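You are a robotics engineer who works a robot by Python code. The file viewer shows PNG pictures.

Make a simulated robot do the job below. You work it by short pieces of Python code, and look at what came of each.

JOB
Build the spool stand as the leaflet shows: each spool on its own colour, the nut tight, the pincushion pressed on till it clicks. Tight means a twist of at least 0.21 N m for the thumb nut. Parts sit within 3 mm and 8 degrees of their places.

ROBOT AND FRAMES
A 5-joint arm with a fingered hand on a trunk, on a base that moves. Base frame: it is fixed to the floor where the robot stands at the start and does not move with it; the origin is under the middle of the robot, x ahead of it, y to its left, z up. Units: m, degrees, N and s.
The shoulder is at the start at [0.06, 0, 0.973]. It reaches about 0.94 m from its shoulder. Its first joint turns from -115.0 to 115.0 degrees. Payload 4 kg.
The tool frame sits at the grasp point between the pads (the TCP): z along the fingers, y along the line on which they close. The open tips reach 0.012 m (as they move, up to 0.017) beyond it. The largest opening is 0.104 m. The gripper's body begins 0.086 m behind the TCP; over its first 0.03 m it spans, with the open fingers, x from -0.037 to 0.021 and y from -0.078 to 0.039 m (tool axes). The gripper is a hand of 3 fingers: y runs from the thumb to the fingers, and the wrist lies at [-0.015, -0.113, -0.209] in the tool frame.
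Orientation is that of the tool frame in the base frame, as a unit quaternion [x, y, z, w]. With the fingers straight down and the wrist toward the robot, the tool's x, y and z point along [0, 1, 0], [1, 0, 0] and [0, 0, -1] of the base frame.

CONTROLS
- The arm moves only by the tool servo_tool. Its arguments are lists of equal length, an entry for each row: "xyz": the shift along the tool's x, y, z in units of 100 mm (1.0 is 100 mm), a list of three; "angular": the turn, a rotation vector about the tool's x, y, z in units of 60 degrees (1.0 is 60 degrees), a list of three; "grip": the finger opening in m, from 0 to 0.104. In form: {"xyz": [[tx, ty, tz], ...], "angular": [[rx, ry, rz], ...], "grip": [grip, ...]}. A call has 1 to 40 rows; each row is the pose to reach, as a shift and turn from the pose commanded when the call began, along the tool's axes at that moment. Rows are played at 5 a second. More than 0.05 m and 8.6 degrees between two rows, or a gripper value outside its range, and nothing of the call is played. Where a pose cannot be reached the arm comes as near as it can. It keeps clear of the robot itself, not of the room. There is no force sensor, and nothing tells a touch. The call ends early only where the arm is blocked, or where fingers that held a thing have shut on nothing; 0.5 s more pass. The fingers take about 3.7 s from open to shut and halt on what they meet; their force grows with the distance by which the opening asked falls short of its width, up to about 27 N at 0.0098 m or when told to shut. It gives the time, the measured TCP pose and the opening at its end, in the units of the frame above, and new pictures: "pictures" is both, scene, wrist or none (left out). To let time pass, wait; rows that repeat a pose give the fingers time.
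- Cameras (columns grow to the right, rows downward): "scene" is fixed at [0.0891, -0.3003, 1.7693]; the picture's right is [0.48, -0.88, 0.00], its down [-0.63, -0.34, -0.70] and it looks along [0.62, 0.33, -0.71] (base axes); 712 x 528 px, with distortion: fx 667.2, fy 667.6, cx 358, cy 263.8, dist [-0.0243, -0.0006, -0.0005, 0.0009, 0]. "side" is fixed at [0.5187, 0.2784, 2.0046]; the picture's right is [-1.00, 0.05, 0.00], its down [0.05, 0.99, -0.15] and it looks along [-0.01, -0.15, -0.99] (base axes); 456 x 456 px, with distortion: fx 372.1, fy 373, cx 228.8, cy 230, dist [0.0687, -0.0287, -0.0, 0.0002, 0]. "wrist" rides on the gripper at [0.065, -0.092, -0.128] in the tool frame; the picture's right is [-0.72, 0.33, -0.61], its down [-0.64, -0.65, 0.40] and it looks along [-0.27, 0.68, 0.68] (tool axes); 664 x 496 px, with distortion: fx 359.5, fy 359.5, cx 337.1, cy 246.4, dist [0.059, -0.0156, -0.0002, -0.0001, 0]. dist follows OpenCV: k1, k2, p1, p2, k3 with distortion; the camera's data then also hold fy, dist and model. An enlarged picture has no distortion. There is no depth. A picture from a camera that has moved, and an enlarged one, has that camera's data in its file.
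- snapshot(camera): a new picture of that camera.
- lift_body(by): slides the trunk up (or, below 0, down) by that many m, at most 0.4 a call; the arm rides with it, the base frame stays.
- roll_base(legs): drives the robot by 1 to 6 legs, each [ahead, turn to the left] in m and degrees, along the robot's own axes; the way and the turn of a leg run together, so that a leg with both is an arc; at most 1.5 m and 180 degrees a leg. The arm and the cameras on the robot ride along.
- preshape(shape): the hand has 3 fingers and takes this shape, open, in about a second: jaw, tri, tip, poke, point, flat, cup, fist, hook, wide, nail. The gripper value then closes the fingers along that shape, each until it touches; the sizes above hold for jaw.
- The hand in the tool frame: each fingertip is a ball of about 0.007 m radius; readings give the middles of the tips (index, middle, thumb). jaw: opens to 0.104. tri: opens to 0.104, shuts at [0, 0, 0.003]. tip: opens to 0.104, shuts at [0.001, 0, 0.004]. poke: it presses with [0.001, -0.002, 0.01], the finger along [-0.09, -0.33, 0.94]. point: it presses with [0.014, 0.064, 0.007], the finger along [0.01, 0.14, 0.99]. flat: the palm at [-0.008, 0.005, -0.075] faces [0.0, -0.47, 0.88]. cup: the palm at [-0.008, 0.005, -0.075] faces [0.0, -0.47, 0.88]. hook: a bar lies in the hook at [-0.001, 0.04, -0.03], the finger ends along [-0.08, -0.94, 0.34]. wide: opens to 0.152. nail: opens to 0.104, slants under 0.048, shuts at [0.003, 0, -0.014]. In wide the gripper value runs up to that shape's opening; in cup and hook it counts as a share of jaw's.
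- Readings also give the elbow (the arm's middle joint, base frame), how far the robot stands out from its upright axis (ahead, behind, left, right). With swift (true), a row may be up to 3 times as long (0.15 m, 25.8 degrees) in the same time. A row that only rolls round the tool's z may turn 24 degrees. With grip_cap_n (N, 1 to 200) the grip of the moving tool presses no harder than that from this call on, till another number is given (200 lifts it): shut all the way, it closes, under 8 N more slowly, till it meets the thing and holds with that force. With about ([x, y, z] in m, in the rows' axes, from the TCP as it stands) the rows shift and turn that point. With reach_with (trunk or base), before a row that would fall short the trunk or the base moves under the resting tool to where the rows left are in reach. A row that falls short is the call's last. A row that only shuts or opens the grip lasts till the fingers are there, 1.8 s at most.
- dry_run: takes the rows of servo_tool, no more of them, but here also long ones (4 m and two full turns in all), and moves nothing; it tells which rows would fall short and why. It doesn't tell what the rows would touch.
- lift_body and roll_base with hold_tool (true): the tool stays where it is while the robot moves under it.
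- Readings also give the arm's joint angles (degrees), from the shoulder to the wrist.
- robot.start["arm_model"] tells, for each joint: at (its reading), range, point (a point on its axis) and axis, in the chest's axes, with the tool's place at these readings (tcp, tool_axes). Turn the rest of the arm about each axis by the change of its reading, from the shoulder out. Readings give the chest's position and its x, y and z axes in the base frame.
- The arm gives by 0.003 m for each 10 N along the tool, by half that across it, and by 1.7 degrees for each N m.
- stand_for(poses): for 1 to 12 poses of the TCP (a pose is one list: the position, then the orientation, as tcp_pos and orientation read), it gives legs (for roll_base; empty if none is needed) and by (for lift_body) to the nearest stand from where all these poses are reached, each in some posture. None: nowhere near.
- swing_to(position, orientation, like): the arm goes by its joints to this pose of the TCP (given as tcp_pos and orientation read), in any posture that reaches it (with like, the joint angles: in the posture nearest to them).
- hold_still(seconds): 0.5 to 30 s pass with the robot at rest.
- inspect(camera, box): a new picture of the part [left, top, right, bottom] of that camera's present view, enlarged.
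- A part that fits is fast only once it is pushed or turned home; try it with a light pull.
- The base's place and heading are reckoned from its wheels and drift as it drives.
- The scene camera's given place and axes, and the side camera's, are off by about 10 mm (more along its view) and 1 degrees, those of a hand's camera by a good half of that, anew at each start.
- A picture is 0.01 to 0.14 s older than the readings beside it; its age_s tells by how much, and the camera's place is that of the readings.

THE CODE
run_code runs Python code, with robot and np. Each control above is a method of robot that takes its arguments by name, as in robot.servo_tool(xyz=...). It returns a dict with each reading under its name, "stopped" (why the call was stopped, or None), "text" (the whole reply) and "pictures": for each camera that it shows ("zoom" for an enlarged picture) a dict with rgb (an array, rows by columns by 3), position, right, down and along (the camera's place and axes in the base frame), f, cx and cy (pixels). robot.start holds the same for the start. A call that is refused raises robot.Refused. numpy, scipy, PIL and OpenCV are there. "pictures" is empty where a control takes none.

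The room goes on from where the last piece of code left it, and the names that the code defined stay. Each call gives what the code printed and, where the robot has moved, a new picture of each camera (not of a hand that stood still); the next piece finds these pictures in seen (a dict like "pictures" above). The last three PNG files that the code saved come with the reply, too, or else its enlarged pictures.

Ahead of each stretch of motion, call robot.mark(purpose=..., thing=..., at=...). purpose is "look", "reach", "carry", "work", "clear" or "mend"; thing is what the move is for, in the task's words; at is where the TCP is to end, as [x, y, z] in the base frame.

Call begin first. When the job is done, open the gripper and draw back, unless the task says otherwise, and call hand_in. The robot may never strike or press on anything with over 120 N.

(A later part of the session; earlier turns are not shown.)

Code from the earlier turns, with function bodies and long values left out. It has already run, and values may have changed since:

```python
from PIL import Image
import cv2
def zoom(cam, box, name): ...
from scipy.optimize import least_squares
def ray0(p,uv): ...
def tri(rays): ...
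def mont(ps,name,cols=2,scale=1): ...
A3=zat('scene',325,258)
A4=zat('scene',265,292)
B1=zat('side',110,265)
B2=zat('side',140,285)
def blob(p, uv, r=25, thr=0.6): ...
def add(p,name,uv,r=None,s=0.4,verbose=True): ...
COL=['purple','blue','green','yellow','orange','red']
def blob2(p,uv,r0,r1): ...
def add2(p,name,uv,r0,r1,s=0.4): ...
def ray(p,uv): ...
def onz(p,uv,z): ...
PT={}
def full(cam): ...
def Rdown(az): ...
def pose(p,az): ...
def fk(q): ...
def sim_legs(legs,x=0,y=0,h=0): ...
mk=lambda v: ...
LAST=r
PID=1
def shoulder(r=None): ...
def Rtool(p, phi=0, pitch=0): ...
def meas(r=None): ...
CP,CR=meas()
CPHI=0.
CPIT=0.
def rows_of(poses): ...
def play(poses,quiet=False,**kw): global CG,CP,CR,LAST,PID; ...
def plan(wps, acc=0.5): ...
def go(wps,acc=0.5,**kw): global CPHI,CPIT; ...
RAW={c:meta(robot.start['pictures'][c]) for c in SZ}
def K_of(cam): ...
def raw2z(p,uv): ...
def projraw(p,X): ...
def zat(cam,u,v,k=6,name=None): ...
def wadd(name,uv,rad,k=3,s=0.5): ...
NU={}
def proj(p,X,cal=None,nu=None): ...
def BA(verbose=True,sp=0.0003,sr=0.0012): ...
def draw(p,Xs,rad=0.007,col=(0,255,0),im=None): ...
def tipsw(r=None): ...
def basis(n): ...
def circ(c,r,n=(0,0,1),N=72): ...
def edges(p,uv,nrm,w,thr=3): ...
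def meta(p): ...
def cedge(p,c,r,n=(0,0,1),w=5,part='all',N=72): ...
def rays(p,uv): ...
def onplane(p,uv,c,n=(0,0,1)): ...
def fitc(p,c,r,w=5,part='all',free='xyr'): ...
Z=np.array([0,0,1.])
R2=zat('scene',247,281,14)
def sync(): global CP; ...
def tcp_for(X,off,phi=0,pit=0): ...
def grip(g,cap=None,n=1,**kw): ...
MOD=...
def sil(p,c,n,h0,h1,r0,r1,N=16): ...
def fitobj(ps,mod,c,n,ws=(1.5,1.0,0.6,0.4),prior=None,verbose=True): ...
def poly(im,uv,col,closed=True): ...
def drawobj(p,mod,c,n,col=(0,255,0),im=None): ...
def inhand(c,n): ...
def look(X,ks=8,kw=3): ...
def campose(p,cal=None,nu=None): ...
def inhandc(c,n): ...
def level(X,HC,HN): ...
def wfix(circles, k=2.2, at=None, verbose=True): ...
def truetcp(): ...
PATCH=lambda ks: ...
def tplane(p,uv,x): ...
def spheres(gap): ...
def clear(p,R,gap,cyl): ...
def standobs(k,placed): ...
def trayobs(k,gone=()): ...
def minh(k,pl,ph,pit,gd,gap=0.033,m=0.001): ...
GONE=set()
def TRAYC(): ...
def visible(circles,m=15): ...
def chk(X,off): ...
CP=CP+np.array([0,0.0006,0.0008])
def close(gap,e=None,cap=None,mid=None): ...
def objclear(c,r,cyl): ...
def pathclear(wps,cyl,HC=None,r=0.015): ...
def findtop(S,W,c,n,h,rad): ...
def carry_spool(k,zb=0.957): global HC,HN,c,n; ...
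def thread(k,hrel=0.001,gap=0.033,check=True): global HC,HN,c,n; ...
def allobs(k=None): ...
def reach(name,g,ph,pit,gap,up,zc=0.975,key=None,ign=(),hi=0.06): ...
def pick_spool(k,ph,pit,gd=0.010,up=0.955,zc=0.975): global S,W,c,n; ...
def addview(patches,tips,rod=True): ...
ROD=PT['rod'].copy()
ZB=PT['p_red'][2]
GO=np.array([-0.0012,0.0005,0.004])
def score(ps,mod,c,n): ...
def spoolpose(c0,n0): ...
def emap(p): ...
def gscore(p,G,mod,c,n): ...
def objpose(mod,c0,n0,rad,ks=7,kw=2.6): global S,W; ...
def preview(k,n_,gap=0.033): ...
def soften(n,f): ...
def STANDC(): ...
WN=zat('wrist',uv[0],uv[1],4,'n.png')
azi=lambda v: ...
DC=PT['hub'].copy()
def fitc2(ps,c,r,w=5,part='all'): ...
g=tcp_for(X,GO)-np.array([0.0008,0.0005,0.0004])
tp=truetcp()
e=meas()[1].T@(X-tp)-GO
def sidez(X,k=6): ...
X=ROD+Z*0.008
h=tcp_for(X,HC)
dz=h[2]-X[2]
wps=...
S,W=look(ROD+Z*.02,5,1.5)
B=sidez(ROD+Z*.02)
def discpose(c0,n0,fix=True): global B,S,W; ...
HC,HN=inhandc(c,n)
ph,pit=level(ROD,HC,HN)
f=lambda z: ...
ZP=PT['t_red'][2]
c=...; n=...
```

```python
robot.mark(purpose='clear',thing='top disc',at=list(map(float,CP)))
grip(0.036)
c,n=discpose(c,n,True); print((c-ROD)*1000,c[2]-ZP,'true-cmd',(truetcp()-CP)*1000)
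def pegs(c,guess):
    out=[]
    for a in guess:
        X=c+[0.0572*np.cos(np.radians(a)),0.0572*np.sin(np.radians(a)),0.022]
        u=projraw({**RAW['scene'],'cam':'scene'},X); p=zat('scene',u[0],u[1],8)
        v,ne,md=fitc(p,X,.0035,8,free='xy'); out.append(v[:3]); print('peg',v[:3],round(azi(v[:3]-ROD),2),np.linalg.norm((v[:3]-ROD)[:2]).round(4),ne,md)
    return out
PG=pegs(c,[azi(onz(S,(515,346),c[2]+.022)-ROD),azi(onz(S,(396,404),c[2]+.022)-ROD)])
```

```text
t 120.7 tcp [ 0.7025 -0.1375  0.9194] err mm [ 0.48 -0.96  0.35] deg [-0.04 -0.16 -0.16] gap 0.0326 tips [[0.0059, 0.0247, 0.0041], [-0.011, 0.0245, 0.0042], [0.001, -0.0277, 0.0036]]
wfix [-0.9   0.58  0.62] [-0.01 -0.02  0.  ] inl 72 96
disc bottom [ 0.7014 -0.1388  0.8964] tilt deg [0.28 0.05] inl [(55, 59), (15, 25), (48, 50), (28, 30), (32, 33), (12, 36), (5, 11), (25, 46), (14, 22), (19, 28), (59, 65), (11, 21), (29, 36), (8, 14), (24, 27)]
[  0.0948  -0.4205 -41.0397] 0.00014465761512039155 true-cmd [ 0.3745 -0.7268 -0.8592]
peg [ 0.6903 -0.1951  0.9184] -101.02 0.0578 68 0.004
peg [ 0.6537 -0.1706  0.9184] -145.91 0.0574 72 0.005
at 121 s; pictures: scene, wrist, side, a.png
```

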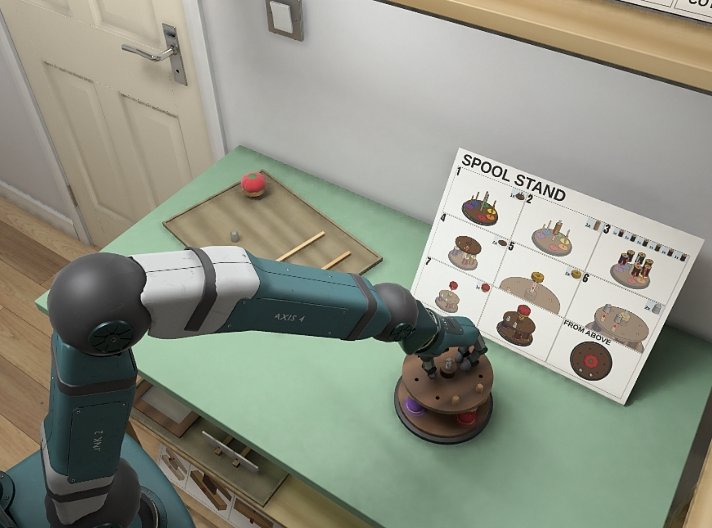

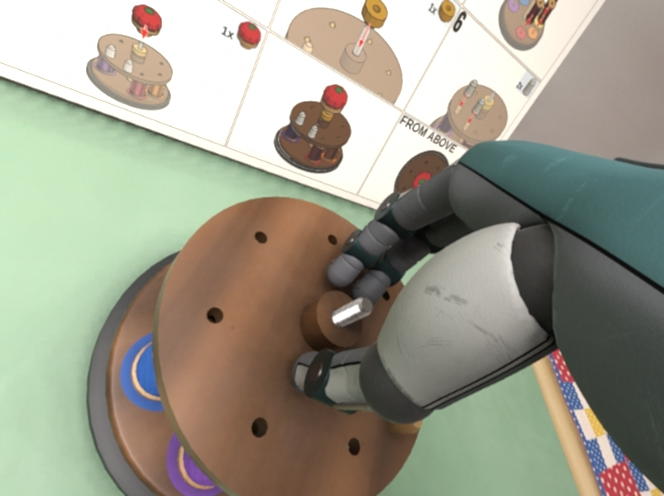

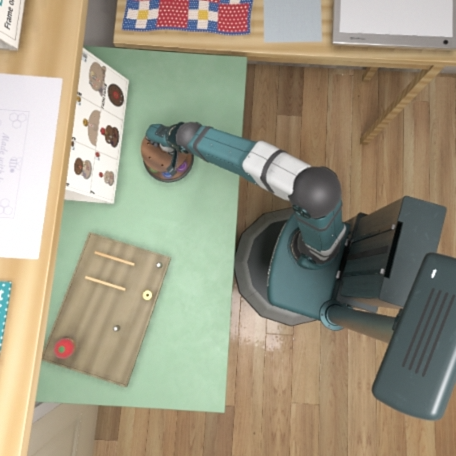

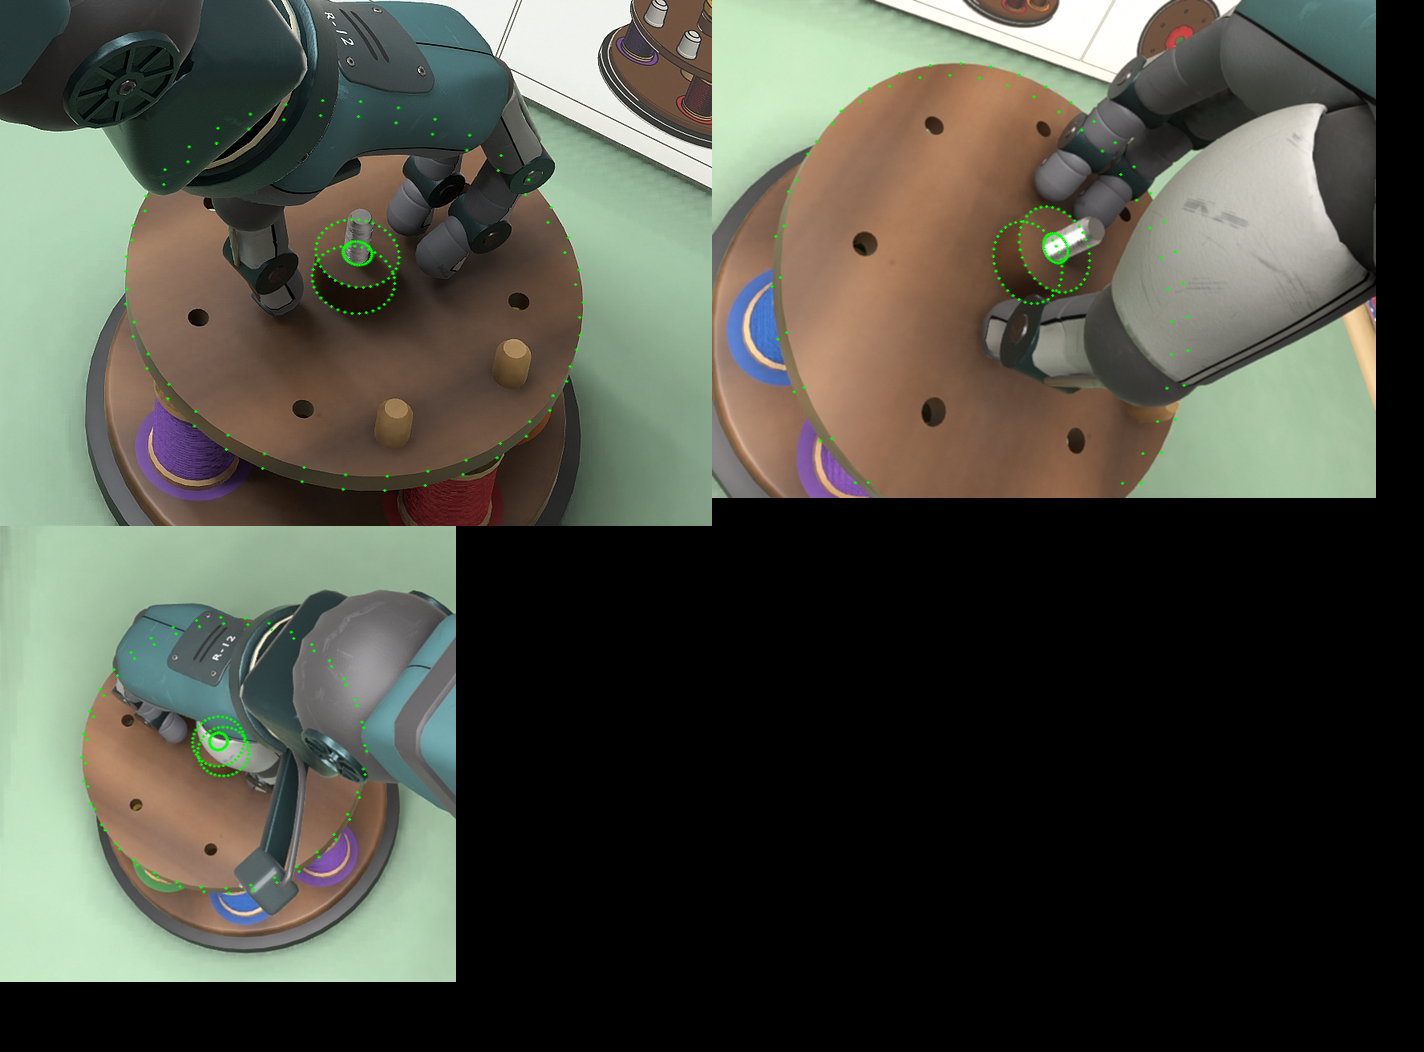

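```python
def pegat(a,z): return np.array([ROD[0]+0.0574*np.cos(np.radians(a)),ROD[1]+0.0574*np.sin(np.radians(a)),z])
zt=ZP+0.008+0.0100; bias=np.array([0.0004,-0.0007,-0.0004])
p_in=tcp_for(pegat(-101,zt),[-0.0025,0.001,0.004])-bias
wps=[dict(p=CP-CR[:,0]*0.02+Z*0.011,b=0.012,v=0.08,g=0.03,phi=0,pit=0),dict(p=p_in+Z*0.017,b=0.008,v=0.06,g=0.018),dict(p=p_in,v=0.04,b=0.002)]
ob={'rod':(*ROD,.004),'hub':(*ROD[:2],ZP+.022,.013),'disc':(*ROD[:2],ZP+.008,.072),'peg0':(*PG[0],.005),'peg1':(*PG[1],.005)}
assert pathclear(wps,ob)>0.001
arc=[dict(p=tcp_for(pegat(a,zt),[-0.0025,0.0075,0.004])-bias,v=0.035 if a>-136 else 0.018,b=0.002) for a in np.linspace(-101,-145,10)]
robot.mark(purpose='reach',thing='peg of the top disc',at=list(map(float,p_in)))
go(wps)
robot.mark(purpose='work',thing='top disc',at=list(map(float,arc[-1]['p'])))
go(arc)
S,W=look(ROD-Z*.04,5,1.5); B=sidez(ROD-Z*.04)
c0=np.array([ROD[0],ROD[1],ZB+.046]); mont([drawobj(S,'disc',c0,Z),drawobj(W,'disc',c0,Z),drawobj(B,'disc',c0,Z)],'a.png')
```

```text
rows 7 hand (np.float64(0.0033999999999999647), 'disc') obj (1, None)
t 122.6 tcp [ 0.6916 -0.1917  0.9183] err mm [ 0.67 -0.15 -0.41] deg [-0.1  -0.05 -0.14] gap 0.0176 tips [[0.0059, 0.013, 0.0021], [-0.0113, 0.0159, 0.0028], [0.0009, -0.0119, 0.0016]]
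t 124.8 tcp [ 0.6513 -0.1637  0.9201] err mm [ 1.12 -0.03  1.39] deg [-0.26  0.01  0.08] gap 0.0197 tips [[0.0064, 0.0166, 0.0039], [-0.011, 0.0159, 0.0045], [-0.0001, -0.0175, 0.0018]]
at 125 s; pictures: scene, wrist, side, a.png
```

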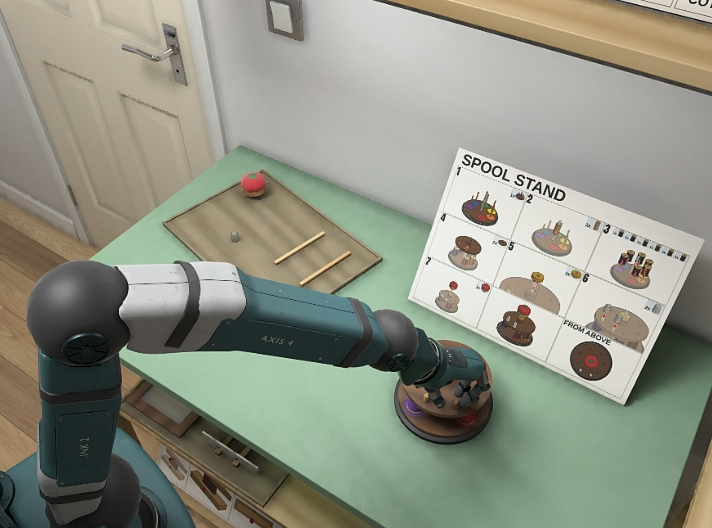

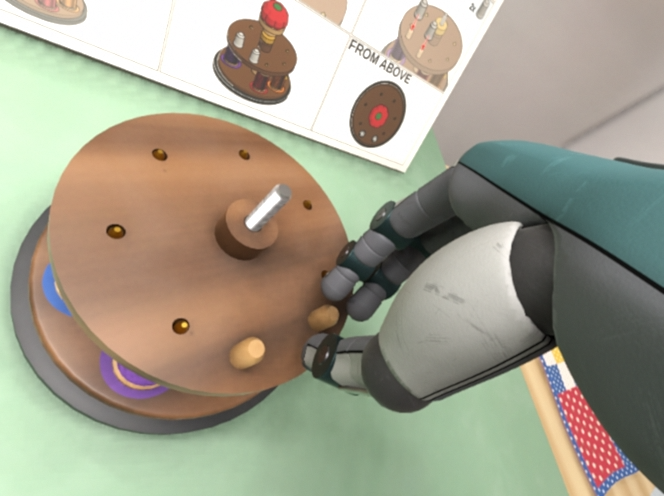

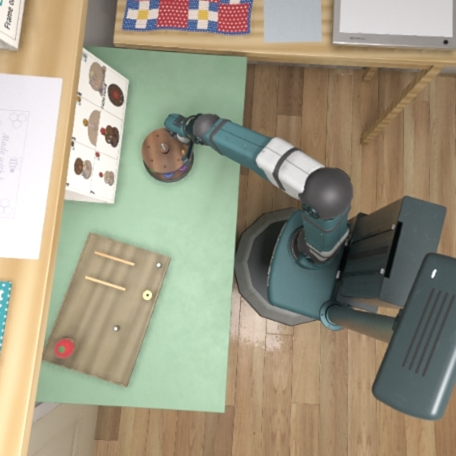

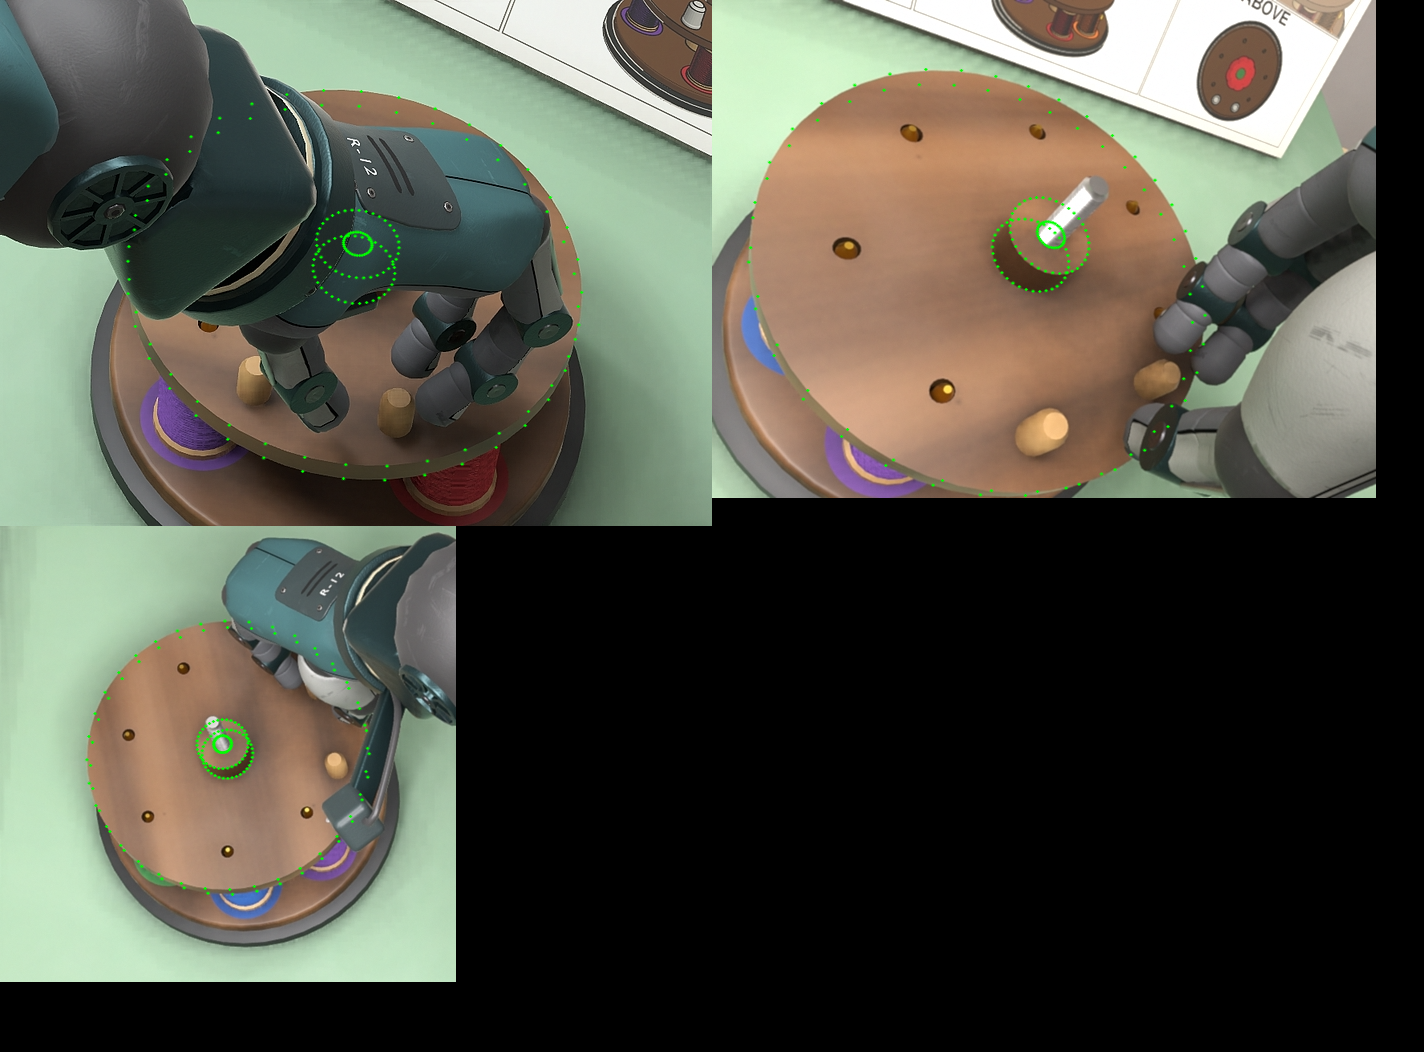

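```python
wfix(STANDC()+[(ROD,.0028)],k=1.0)
c,n=discpose(c0,Z,False); print((c-c0)*1000)
c,n=fitobj([S,B,W],'disc',c,n); print((c-c0)*1000)
Wa=zat('wrist',180,326,6); Wc=zat('wrist',250,220,4); Sa=zat('scene',430,405,9)
mont([draw(Wa,[PT['t_purple']],.001),drawobj(Wc,'disc',c,n,im=draw(Wc,[ROD],.0028)),drawobj(Sa,'disc',c,n)],'a.png')
```

```text
wfix [ 0.27 -0.34 -0.25] [-0.01 -0.   -0.01] inl 71 102
disc bottom [ 0.7012 -0.1383  0.8858] tilt deg [ 0.16 -0.1 ] inl [(6, 9), (4, 9), (55, 57), (29, 32), (5, 7), (56, 65), (2, 18), (43, 53), (17, 24), (35, 35)]
[-0.1052  0.11    0.3672]
disc bottom [ 0.7013 -0.1384  0.8855] tilt deg [ 0.29 -0.05] inl [(4, 8), (3, 7), (42, 57), (29, 32), (6, 8), (48, 65), (2, 19), (43, 53), (17, 24), (35, 35), (60, 61), (2, 9), (46, 61), (15, 15), (30, 33)]
[-0.0554  0.0089  0.1016]
at 125 s; pictures: a.png
```

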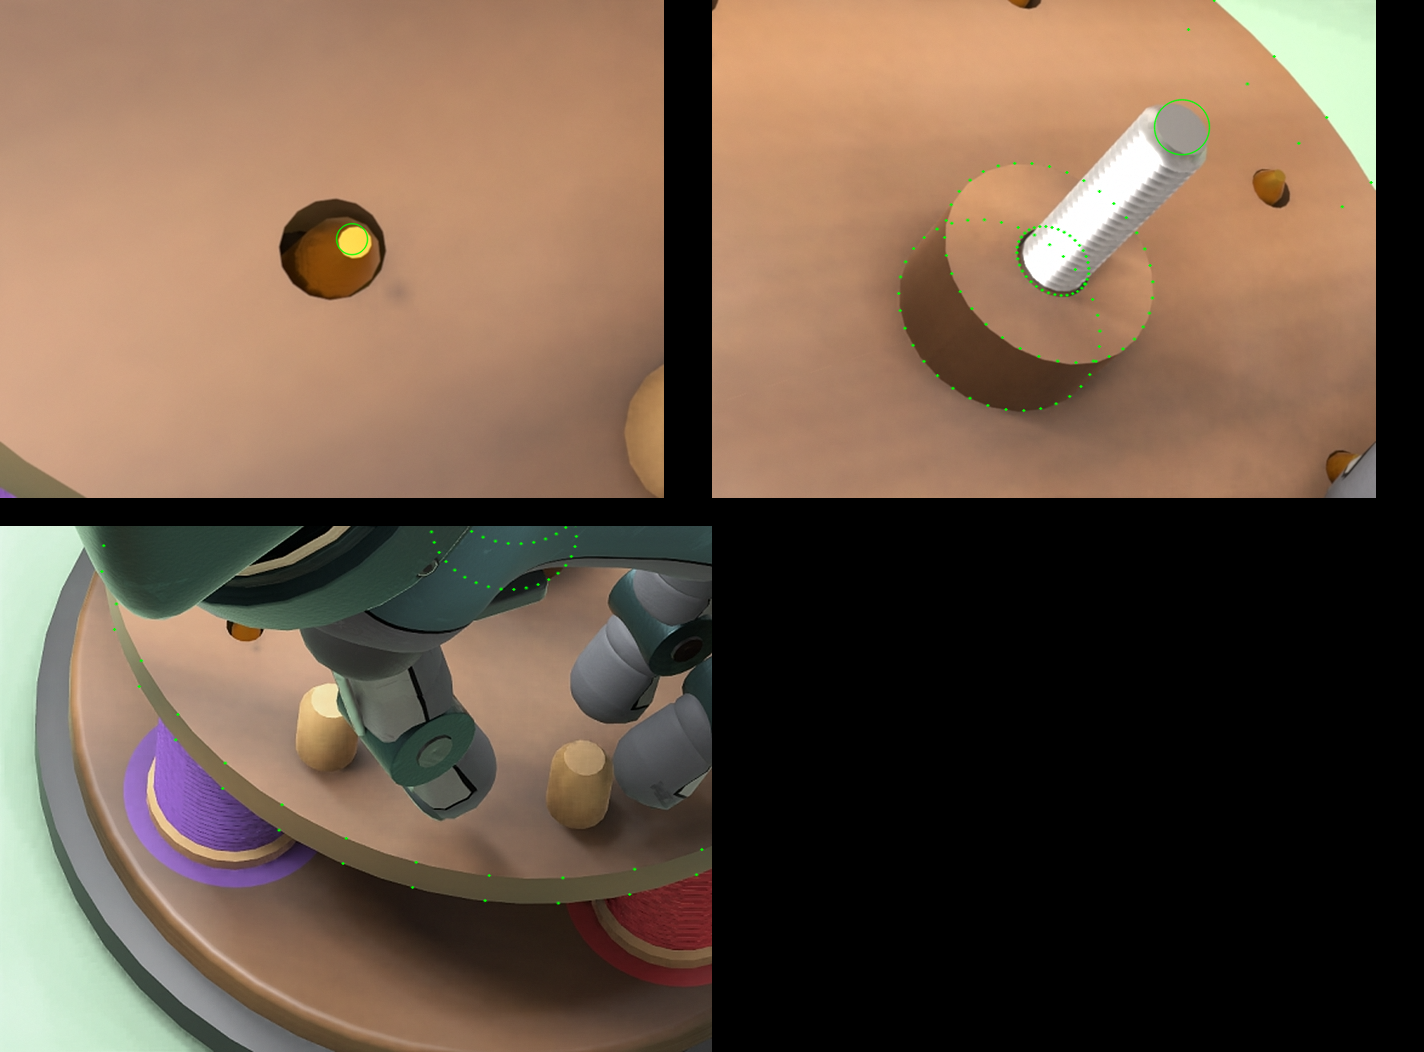

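```python
DISC=c.copy(); DN=n.copy()
print('nut',PT['nut'],'floor',PT['green'][2]-.042,'table',PT['tabFL'][2])
# tray corners, outer top of rim
c1,e1=tri([ray(A4,(430,489)),ray(B2,(412,62))]); c2,e2=tri([ray(A3,(700,265)),ray(B1,(101,31))]); print(c1,e1,c2,e2)
T1=zat('scene',240,292,14); T2=zat('scene',278,320,14); T3=zat('side',152,295,12); T4=zat('side',165,262,12)
MOD['nut']=dict(c=[(.014,.0137,'all'),(.014,.0043,'all'),(.005,.0137,'near')],s=[],h=.014)
mont([T3,T4,drawobj(WN,'nut',PT['nut']-Z*.014,Z),drawobj(R2,'nut',PT['nut']-Z*.014,Z)],'a.png')
```

```text
nut [0.7716 0.2992 0.8401] floor 0.8259332142599422 table 0.8192346925260768
[0.7    0.1863 0.8277] [0.24, 0.24] [0.9558 0.0962 0.8243] [0.41, 0.41]
at 125 s; pictures: a.png
```

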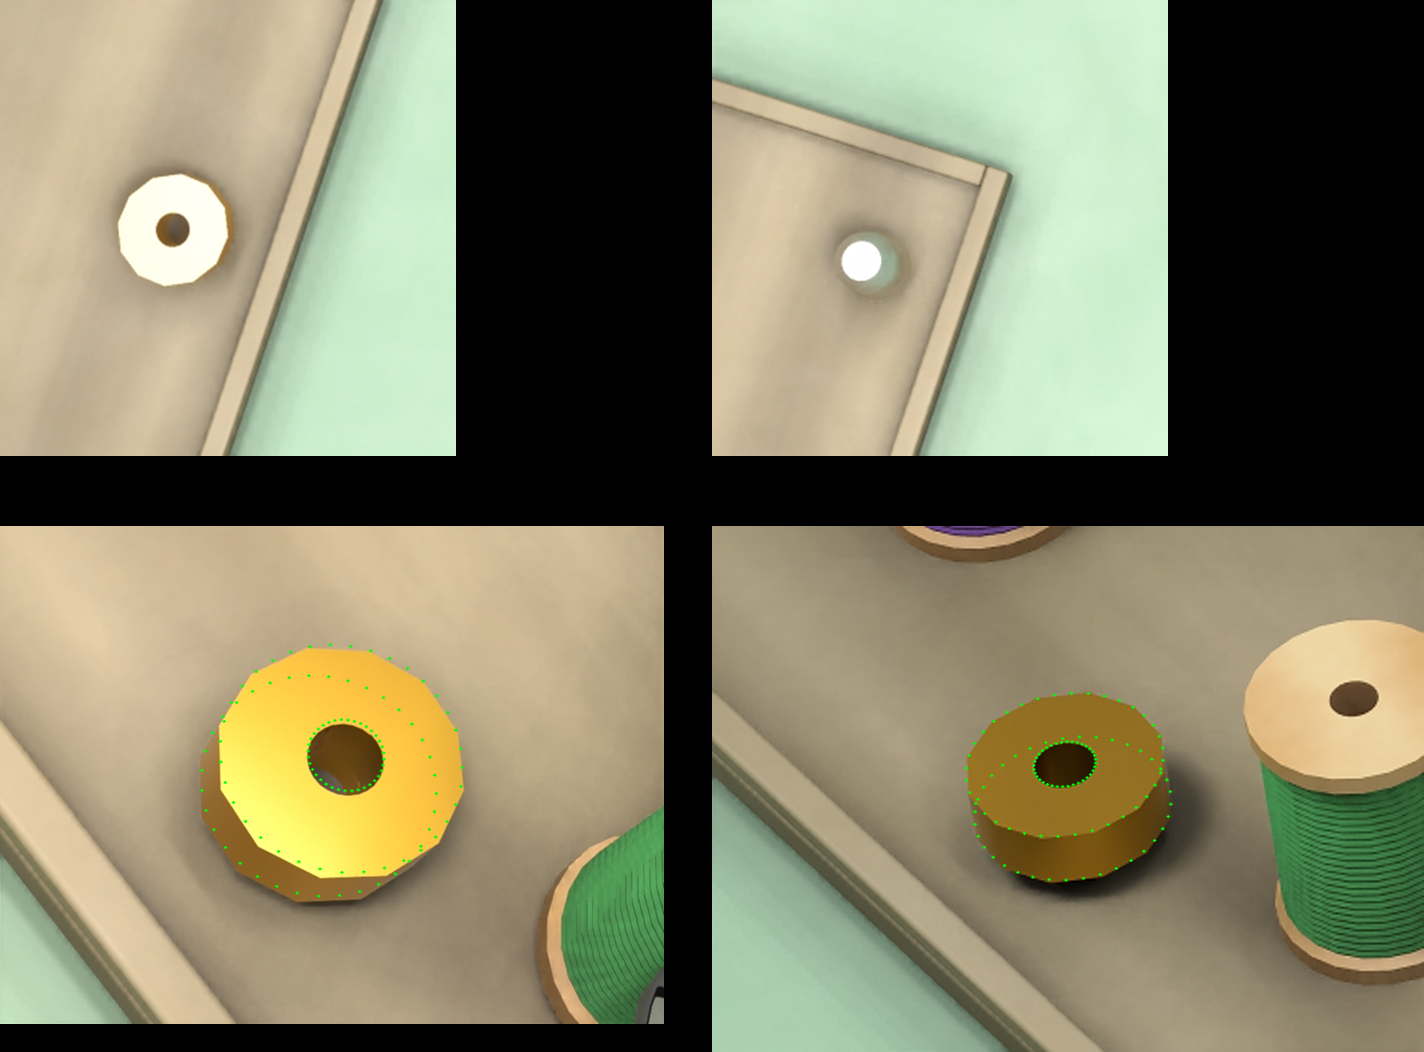

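```python
T2=zat('scene',278,320,14,'t.png')
ci,e1=tri([ray(A4,(430,462)),ray(T4,(267.5,186))]); print(ci,e1)
co,e1=tri([ray(A4,(442,476)),ray(T4,(275,167))]); print(co,e1)
for z in(0.829,0.830,0.831,0.832):
    a,b=onz(T3,(355,0),z),onz(T3,(202,455),z); d=(b-a)/np.linalg.norm(b-a); nn=np.array([-d[1],d[0],0])
    print(z,azi(nn),(a-PT['nut'])@nn,(a-PT['th1'])@nn,[(onz(p,uv,z)-PT['nut'])@nn for p,uv in[(R2,(0,165)),(R2,(392,525)),(WN,(0,194)),(WN,(238,497))]])
im=cv2.resize(A4['rgb'][430:510,380:490],None,fx=6,fy=6,interpolation=cv2.INTER_CUBIC); Image.fromarray(im).save('a.png')
```

```text
[0.7076 0.1904 0.8303] [0.09, 0.09]
[0.7059 0.1853 0.8281] [0.04, 0.04]
0.829 160.1830560657507 0.02373723175745132 0.02028651527716124 [np.float64(0.022996811657896573), np.float64(0.023008397321977552), np.float64(0.02352255586063716), np.float64(0.02338364960072939)]
0.83 160.18305606575066 0.02391378486824928 0.020463068387959235 [np.float64(0.023430857471574126), np.float64(0.023442430948381252), np.float64(0.023833607131270276), np.float64(0.023695542494869343)]
0.831 160.1830560657507 0.02409033797904728 0.020639621498757192 [np.float64(0.023864903285251596), np.float64(0.02387646457478499), np.float64(0.024144658401903284), np.float64(0.024007435389009294)]
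0.832 160.1830560657507 0.024266891089845345 0.020816174609555288 [np.float64(0.024298949098929042), np.float64(0.024310498201188656), np.float64(0.0244557096725364), np.float64(0.024319328283149234)]
at 125 s; pictures: t.png, a.png
```

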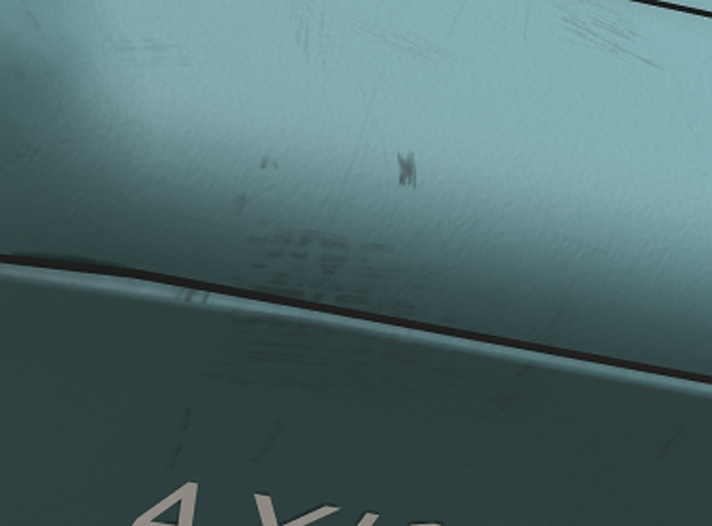

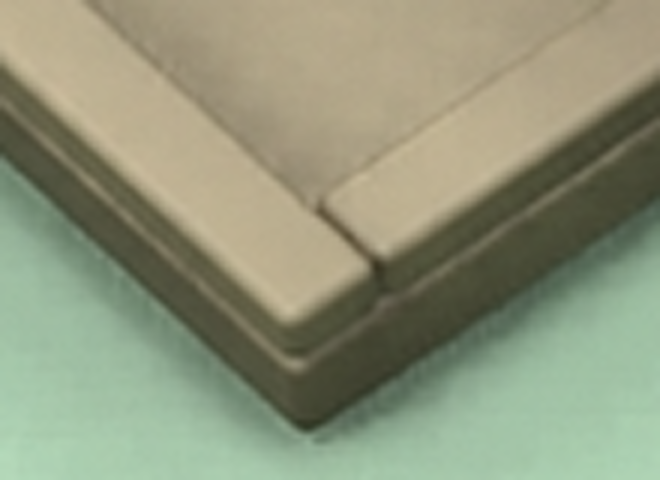

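```python
PG=[pegat(-145,DISC[2]+.022),pegat(170,DISC[2]+.022)]
for i in(0,1):
    W0=zat('wrist',320,325,3); uv=projraw(W0,PG[i]); Wp=zat('wrist',uv[0],uv[1],5)
    print('peg',i,PG[i],fitc(Wp,PG[i],.0035,8,free='xy'),fitc(Sa,PG[i],.0035,6,free='xy'))
XOBS={'disc2':(*ROD[:2],DISC[2]+.008,.072),'hub2':(*ROD[:2],DISC[2]+.022,.013),'peg0':(*PG[0],.005),'peg1':(*PG[1],.005)}
NT=PT['nut'].copy(); X=NT-Z*0.0043; g=tcp_for(X,GO,10,0)-np.array([0.0006,0.0005,0.0])
reach('thumb nut',g+Z*0.0028,10,0,0.037,0.925,0.945,key='nut',hi=0.05)
wfix([(NT,.0137),(NT,.0043),(PT['th2'],.005)],k=1.5)
tp=truetcp(); e=meas()[1].T@(X-tp)-GO; print('true-cmd',(tp-CP)*1000,'off',e*1000)
S,W=look(NT,8,3); mont([drawobj(S,'nut',NT-Z*.014,Z),drawobj(W,'nut',NT-Z*.014,Z)],'a.png')
```

```text
peg 0 [ 0.6543 -0.1713  0.9075] (array([ 0.6539, -0.1708,  0.9075,  0.0035]), 70, 0.027) (array([ 0.6541, -0.171 ,  0.9075,  0.0035]), 71, 0.039)
peg 1 [ 0.6448 -0.1285  0.9075] (array([ 0.6449, -0.1279,  0.9075,  0.0035]), 72, 0.02) (array([ 0.6451, -0.1279,  0.9075,  0.0035]), 57, 0.045)
rows 16 hand (np.float64(0.005858637306623084), 'peg0') obj (1, None)
t 128.5 tcp [0.771  0.2991 0.8425] err mm [ 1.17 -0.96  0.08] deg [ 0.01 -0.06 -0.01] gap 0.0373 tips [[0.0064, 0.0252, 0.0037], [-0.0113, 0.0251, 0.0044], [0.0, -0.026, 0.0033]]
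wfix [-0.23  0.14  0.91] [-0.01 -0.02 -0.04] inl 93 119
true-cmd [ 1.69   -1.0355 -0.7037] off [ 2.1097 -0.3944  1.8321]
at 128 s; pictures: scene, wrist, side, a.png
```

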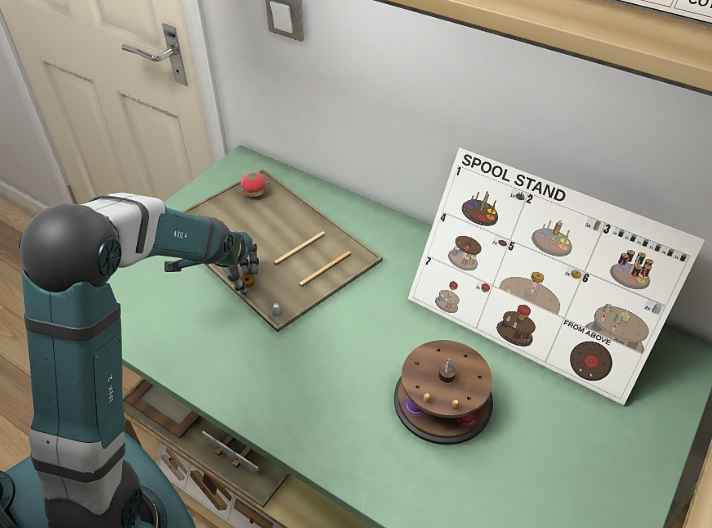

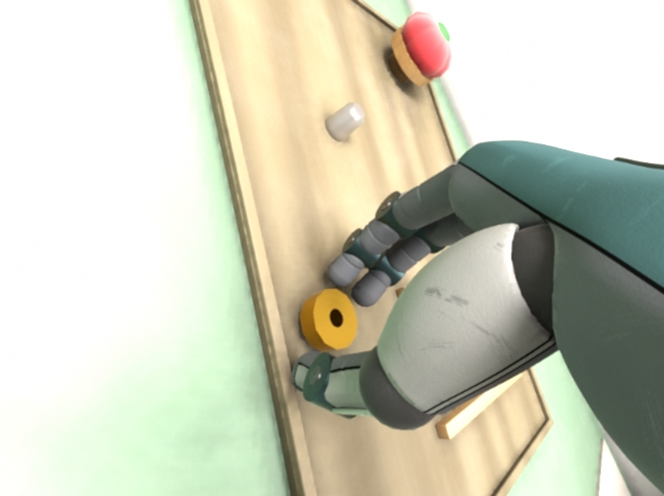

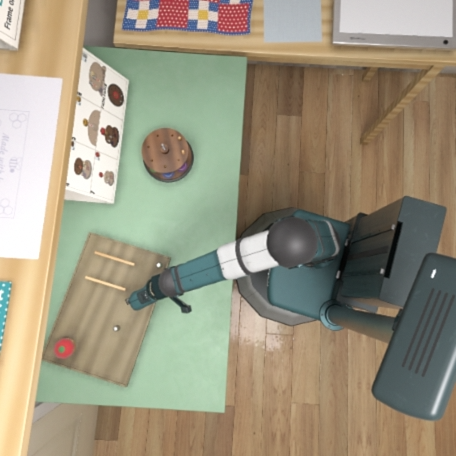

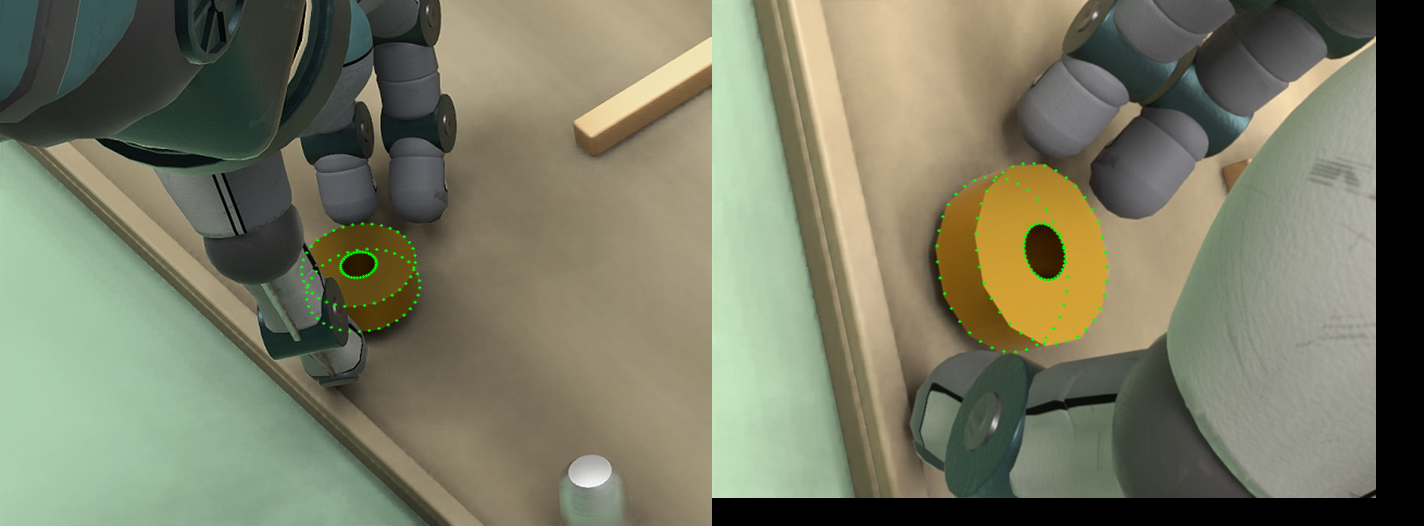

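```python
SREF=zat('scene',444,392,4.5); BREF=zat('side',168,155,6)
p=CP+CR@(e*[0.75,0.8,1.0])
play([(CP+(p-CP)*0.6,CR,0.033),(p,CR,0.029),(p,CR,0.0205),(p,CR,0.0205)],grip_cap_n=14)
NU[PID]=np.zeros(6)
def nutpose(c0,n0,ws=(2,1.2,.7,.4),nm='a.png'):
    global S,W
    S,W=look(c0+n0*.007,9,3.5); top,e=findtop(S,W,c0,n0,.014,.0043); res=[]
    for cc in([c0,top-n0*.014] if max(e)<1.2 and np.linalg.norm(top-n0*.014-c0)<.004 else [c0]):
        c,n=fitobj([S,W],'nut',cc,n0,ws=ws,verbose=False); res.append((score([S,W],'nut',c,n),c,n))
    _,c,n=max(res,key=lambda r:r[0]); c,n=fitobj([S,W],'nut',c,n,ws=(.5,))
    mont([drawobj(S,'nut',c,n),drawobj(W,'nut',c,n)],nm); return c,n
c,n=nutpose(NT-Z*.014,Z); print(inhand(c,n))
```

```text
t 129.7 tcp [0.7702 0.3024 0.8409] err mm [1.18 1.24 0.51] deg [-0.07  0.26 -0.16] gap 0.0246 tips [[0.0058, 0.0172, 0.0037], [-0.0114, 0.0193, 0.0028], [0.0, -0.0168, 0.002]]
nut bottom [0.7705 0.2981 0.8276] tilt deg [1.17 0.15] inl [(34, 46), (36, 36), (16, 23), (16, 27), (3, 8), (8, 14)]
(array([-0.0024, -0.0014,  0.0137]), array([-0.1341,  0.0206, -0.9908]))
at 130 s; pictures: scene, wrist, side, a.png
```

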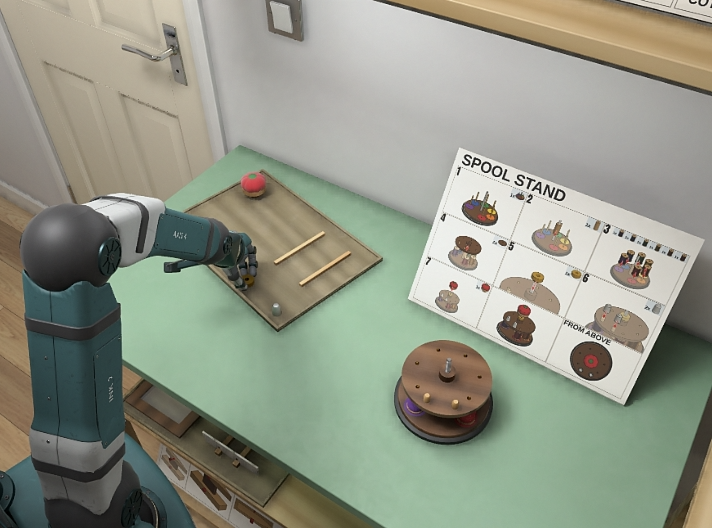

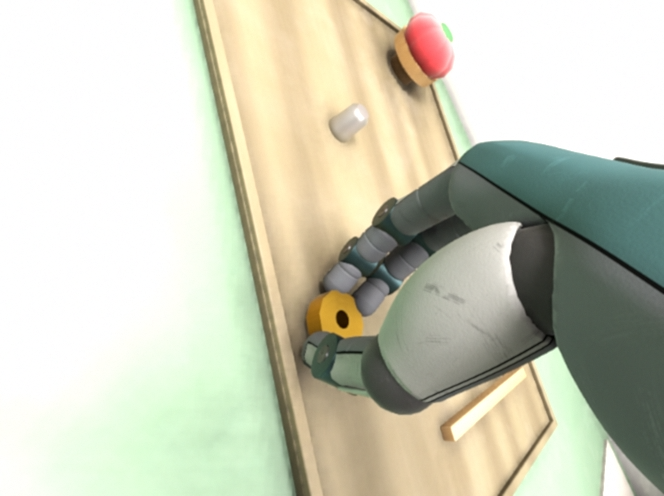

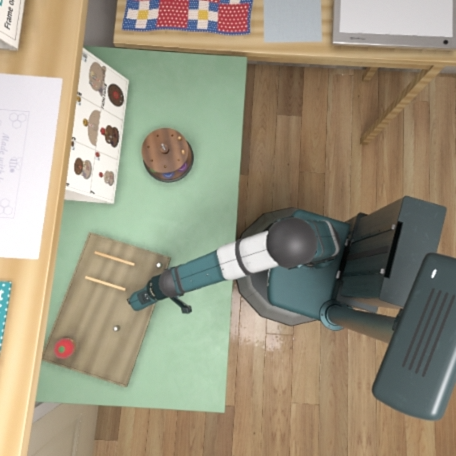

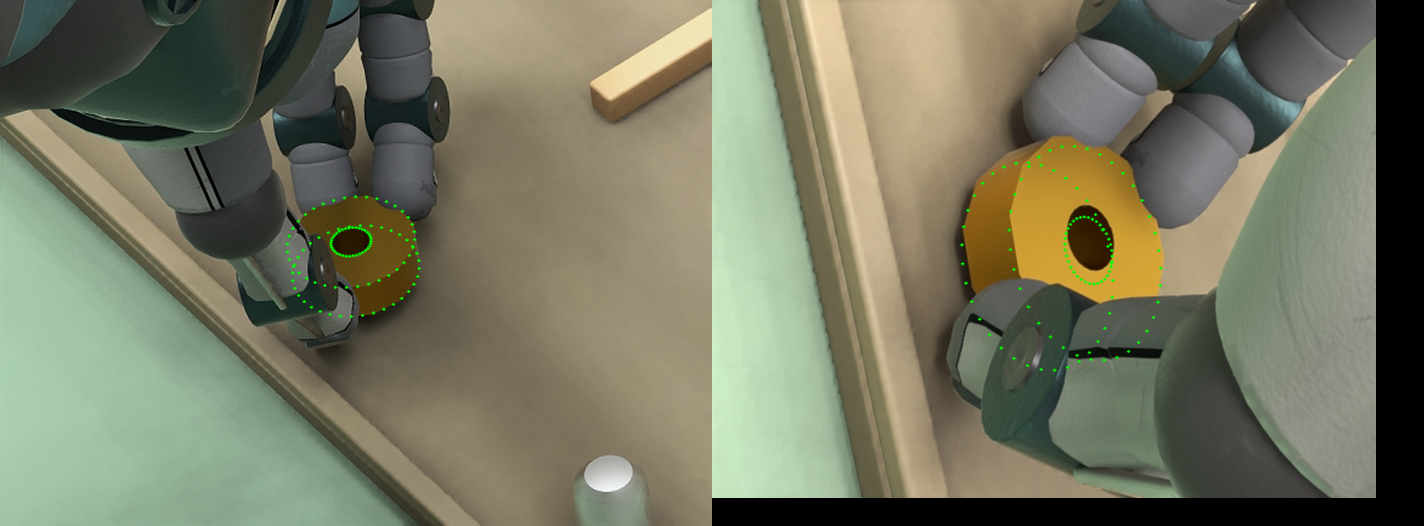

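```python
PG=[np.array([0.6540,-0.1709,0.9075]),np.array([0.6450,-0.1279,0.9075])]
cd,nd=fitobj([SREF,BREF],'disc',DISC,DN); 
def ondisc(xy,h): 
    return np.array([xy[0],xy[1],DISC[2]+h-(DN[:2]@(np.array(xy[:2])-DISC[:2]))])
HOLES=[]
for j in COL:
    v,ne,md=fitc(SREF,ondisc(PT['t_'+j],.008),.0033,3,free='xy'); HOLES.append(v[:3]); print(j,((v[:2]-PT['t_'+j][:2])*1000).round(2),ne,md)
for i in(0,1):
    v,ne,md=fitc(SREF,ondisc(PG[i],.022),.0035,3,free='xy'); PG[i]=v[:3]; print(v,ne,md)
def TOPC(hub=True): return [(h,.0033) for h in HOLES]+[(DISC+DN*.008,.0719),(DISC+DN*.008,.013)]+([(DISC+DN*.022,.013)] if hub else [])+[(p,.0035) for i,p in enumerate(PG) if 'peg%d'%i not in GONE]+[(PT['p_'+j],.0196) for j in('purple','blue')]
c=c-Z*0.001+np.array([0.0007,0.0007,0])
HC,HN=inhandc(c,n); X=ROD+Z*0.007; h=tcp_for(X,HC,CPHI,CPIT); dz=h[2]-X[2]
robot.mark(purpose='carry',thing='thumb nut',at=list(map(float,h-Z*0.03)))
wps=[dict(p=CP+Z*0.06,b=0.035,v=0.12),dict(p=[0.73,0.05,0.955+dz],b=0.08,v=0.22),dict(p=h+Z*0.015,b=0.02,v=0.2),dict(p=h,v=0.06)]
GONE.add('nut'); assert pathclear(wps,allobs('nut'),HC,0.014)>0.005
go(wps)
wfix(TOPC(),k=1.5); c,n=nutpose(CP+CR@HC,CR@HN); print(inhand(c,n),(c-ROD)*1000,(truetcp()-CP)*1000)
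```

```text
disc bottom [ 0.7013 -0.1384  0.8856] tilt deg [ 0.17 -0.11] inl [(59, 62), (4, 11), (70, 70), (33, 33), (34, 34), (47, 64), (2, 22), (52, 71), (22, 27), (35, 35)]
purple [0.26 0.39] 65 0.002
blue [ 0.6  -0.02] 66 0.004
green [ 0.43 -0.44] 72 0.005
yellow [ 0.06 -0.52] 69 0.003
orange [-0.34 -0.21] 71 0.001
red [-0.47  0.21] 72 0.003
[ 0.654  -0.1709  0.9077  0.0035] 70 0.005
[ 0.6449 -0.1278  0.9078  0.0035] 71 0.005
rows 15 hand (np.float64(0.015464919035522679), 'rod') obj (np.float64(0.007), 'rod')
t 133.2 tcp [ 0.7004 -0.1362  0.9585] err mm [-1.31 -1.03  0.23] deg [ 0.08 -0.13 -0.09] gap 0.0218 tips [[0.0059, 0.0176, 0.0039], [-0.0105, 0.0186, 0.0046], [0.0003, -0.0178, 0.0035]]
wfix [ 1.03 -0.22 -0.66] [-0.08 -0.2   0.02] inl 317 381
nut bottom [ 0.6993 -0.1389  0.9412] tilt deg [1.94 2.61] inl [(42, 51), (36, 36), (23, 29), (31, 42), (36, 36), (14, 19)]
(array([-0.0006,  0.0002,  0.0176]), array([-0.0796,  0.0084, -0.9968])) [-2.0428 -0.5066  3.6756] [-1.4035 -1.2742  1.4481]
at 133 s; pictures: scene, wrist, side, a.png
```

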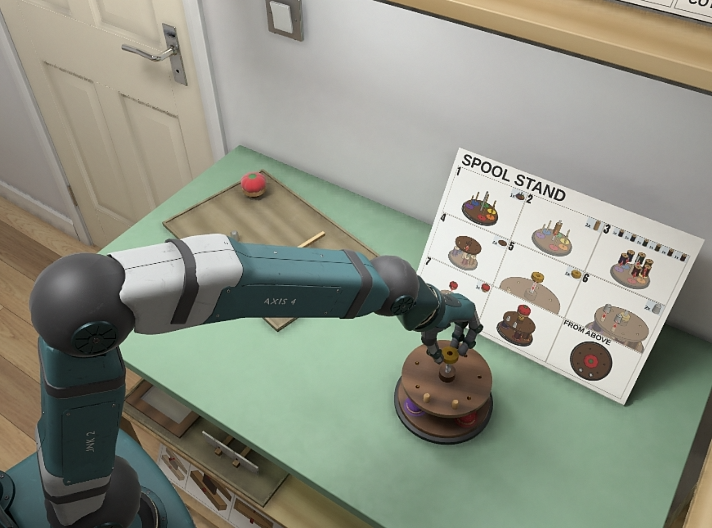

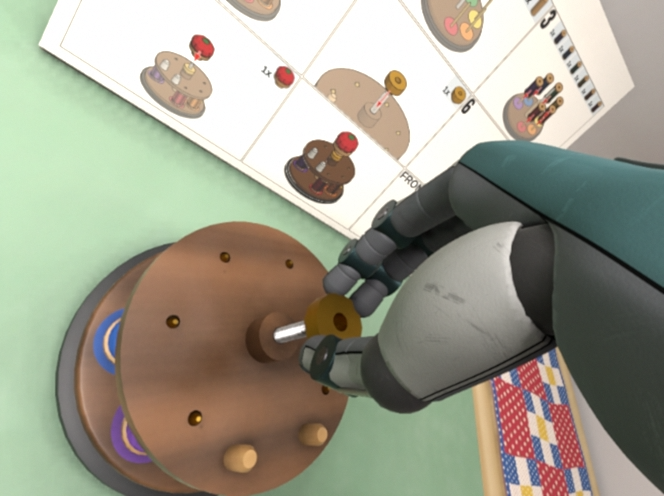

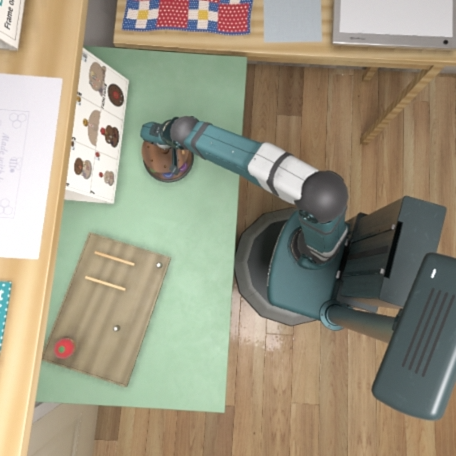

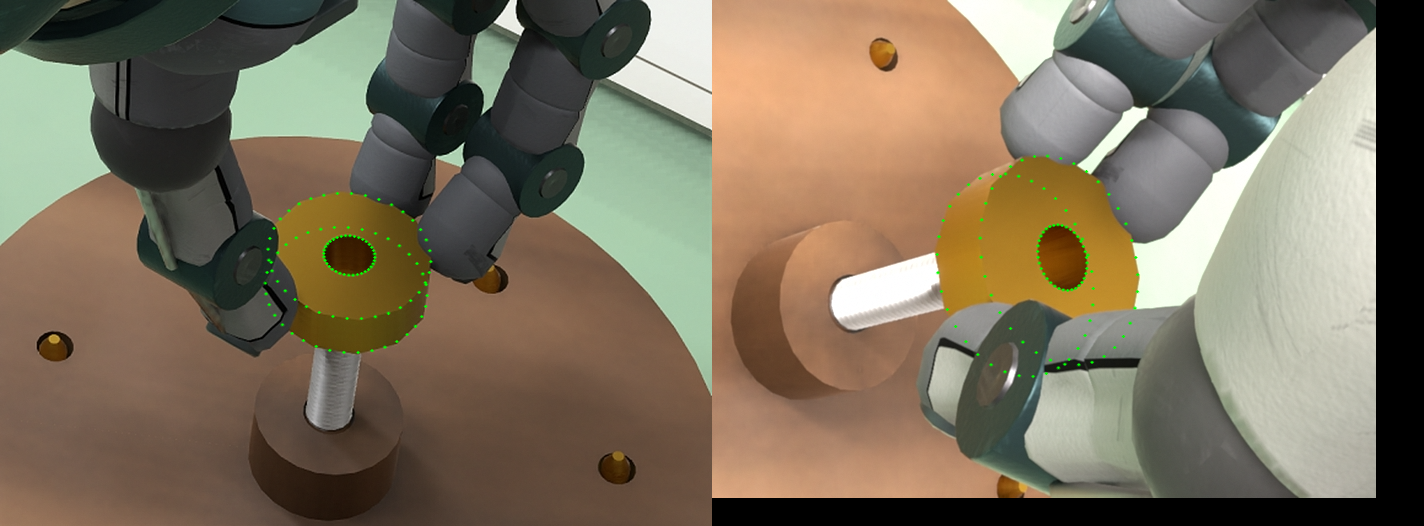

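```python
def wfix(circles,k=1.5,at=None,verbose=True,sr=0.0003,ws=(7,4,2.5,1.5)):
    W0=zat('wrist',320,325,3); uv=projraw(W0,np.mean([c for c,r in circles],0) if at is None else at); Wb=zat('wrist',uv[0],uv[1],k)
    NU[PID]=np.zeros(6)
    for w in ws:
        E=[(c,r,cedge(Wb,c,r,w=w,N=60 if r>.006 else 30)) for c,r in circles]
        def f(x):
            NU[PID]=x
            return np.concatenate([(np.linalg.norm(onplane(Wb,e,c)-c,axis=1)-r)/(0.0001*max(w,2.5)) for c,r,e in E if len(e)]+[np.tile(x/np.array([.0012]*3+[sr]*3)/10,100)])
        s=least_squares(f,NU[PID].copy(),x_scale=.001,loss='cauchy',f_scale=1.0); NU[PID]=s.x
    if verbose: print('wfix',(s.x[:3]*1000).round(2),np.degrees(s.x[3:]).round(2),'inl',int((abs(s.fun[:-600])<0.8).sum()),len(s.fun)-600)
    return Wb
Wb=wfix(TOPC(),k=1.5); c,n=nutpose(c,n); print(inhand(c,n),(c-ROD)*1000,(truetcp()-CP)*1000)
im=Wb['rgb'].copy()
for cc,r in TOPC():
    for uv in proj(Wb,circ(cc,r,N=24 if r>.006 else 8)): cv2.circle(im,tuple(int(round(a*16)) for a in uv),12,(0,255,0),-1,cv2.LINE_AA,4)
mont([im],'b.png',1,2)
print(robot.snapshot(camera='side').get('clock'))
```

```text
wfix [ 0.45 -0.03 -0.88] [-0.02 -0.03 -0.  ] inl 271 387
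nut bottom [ 0.6993 -0.1389  0.9411] tilt deg [1.83 2.78] inl [(42, 52), (36, 36), (24, 30), (30, 43), (36, 36), (14, 21)]
(array([-0.0006,  0.0003,  0.0177]), array([-0.0777,  0.0053, -0.997 ])) [-2.0069 -0.5193  3.5846] [-1.673  -0.7882  1.1126]
None
at 133 s; pictures: a.png, b.png
```

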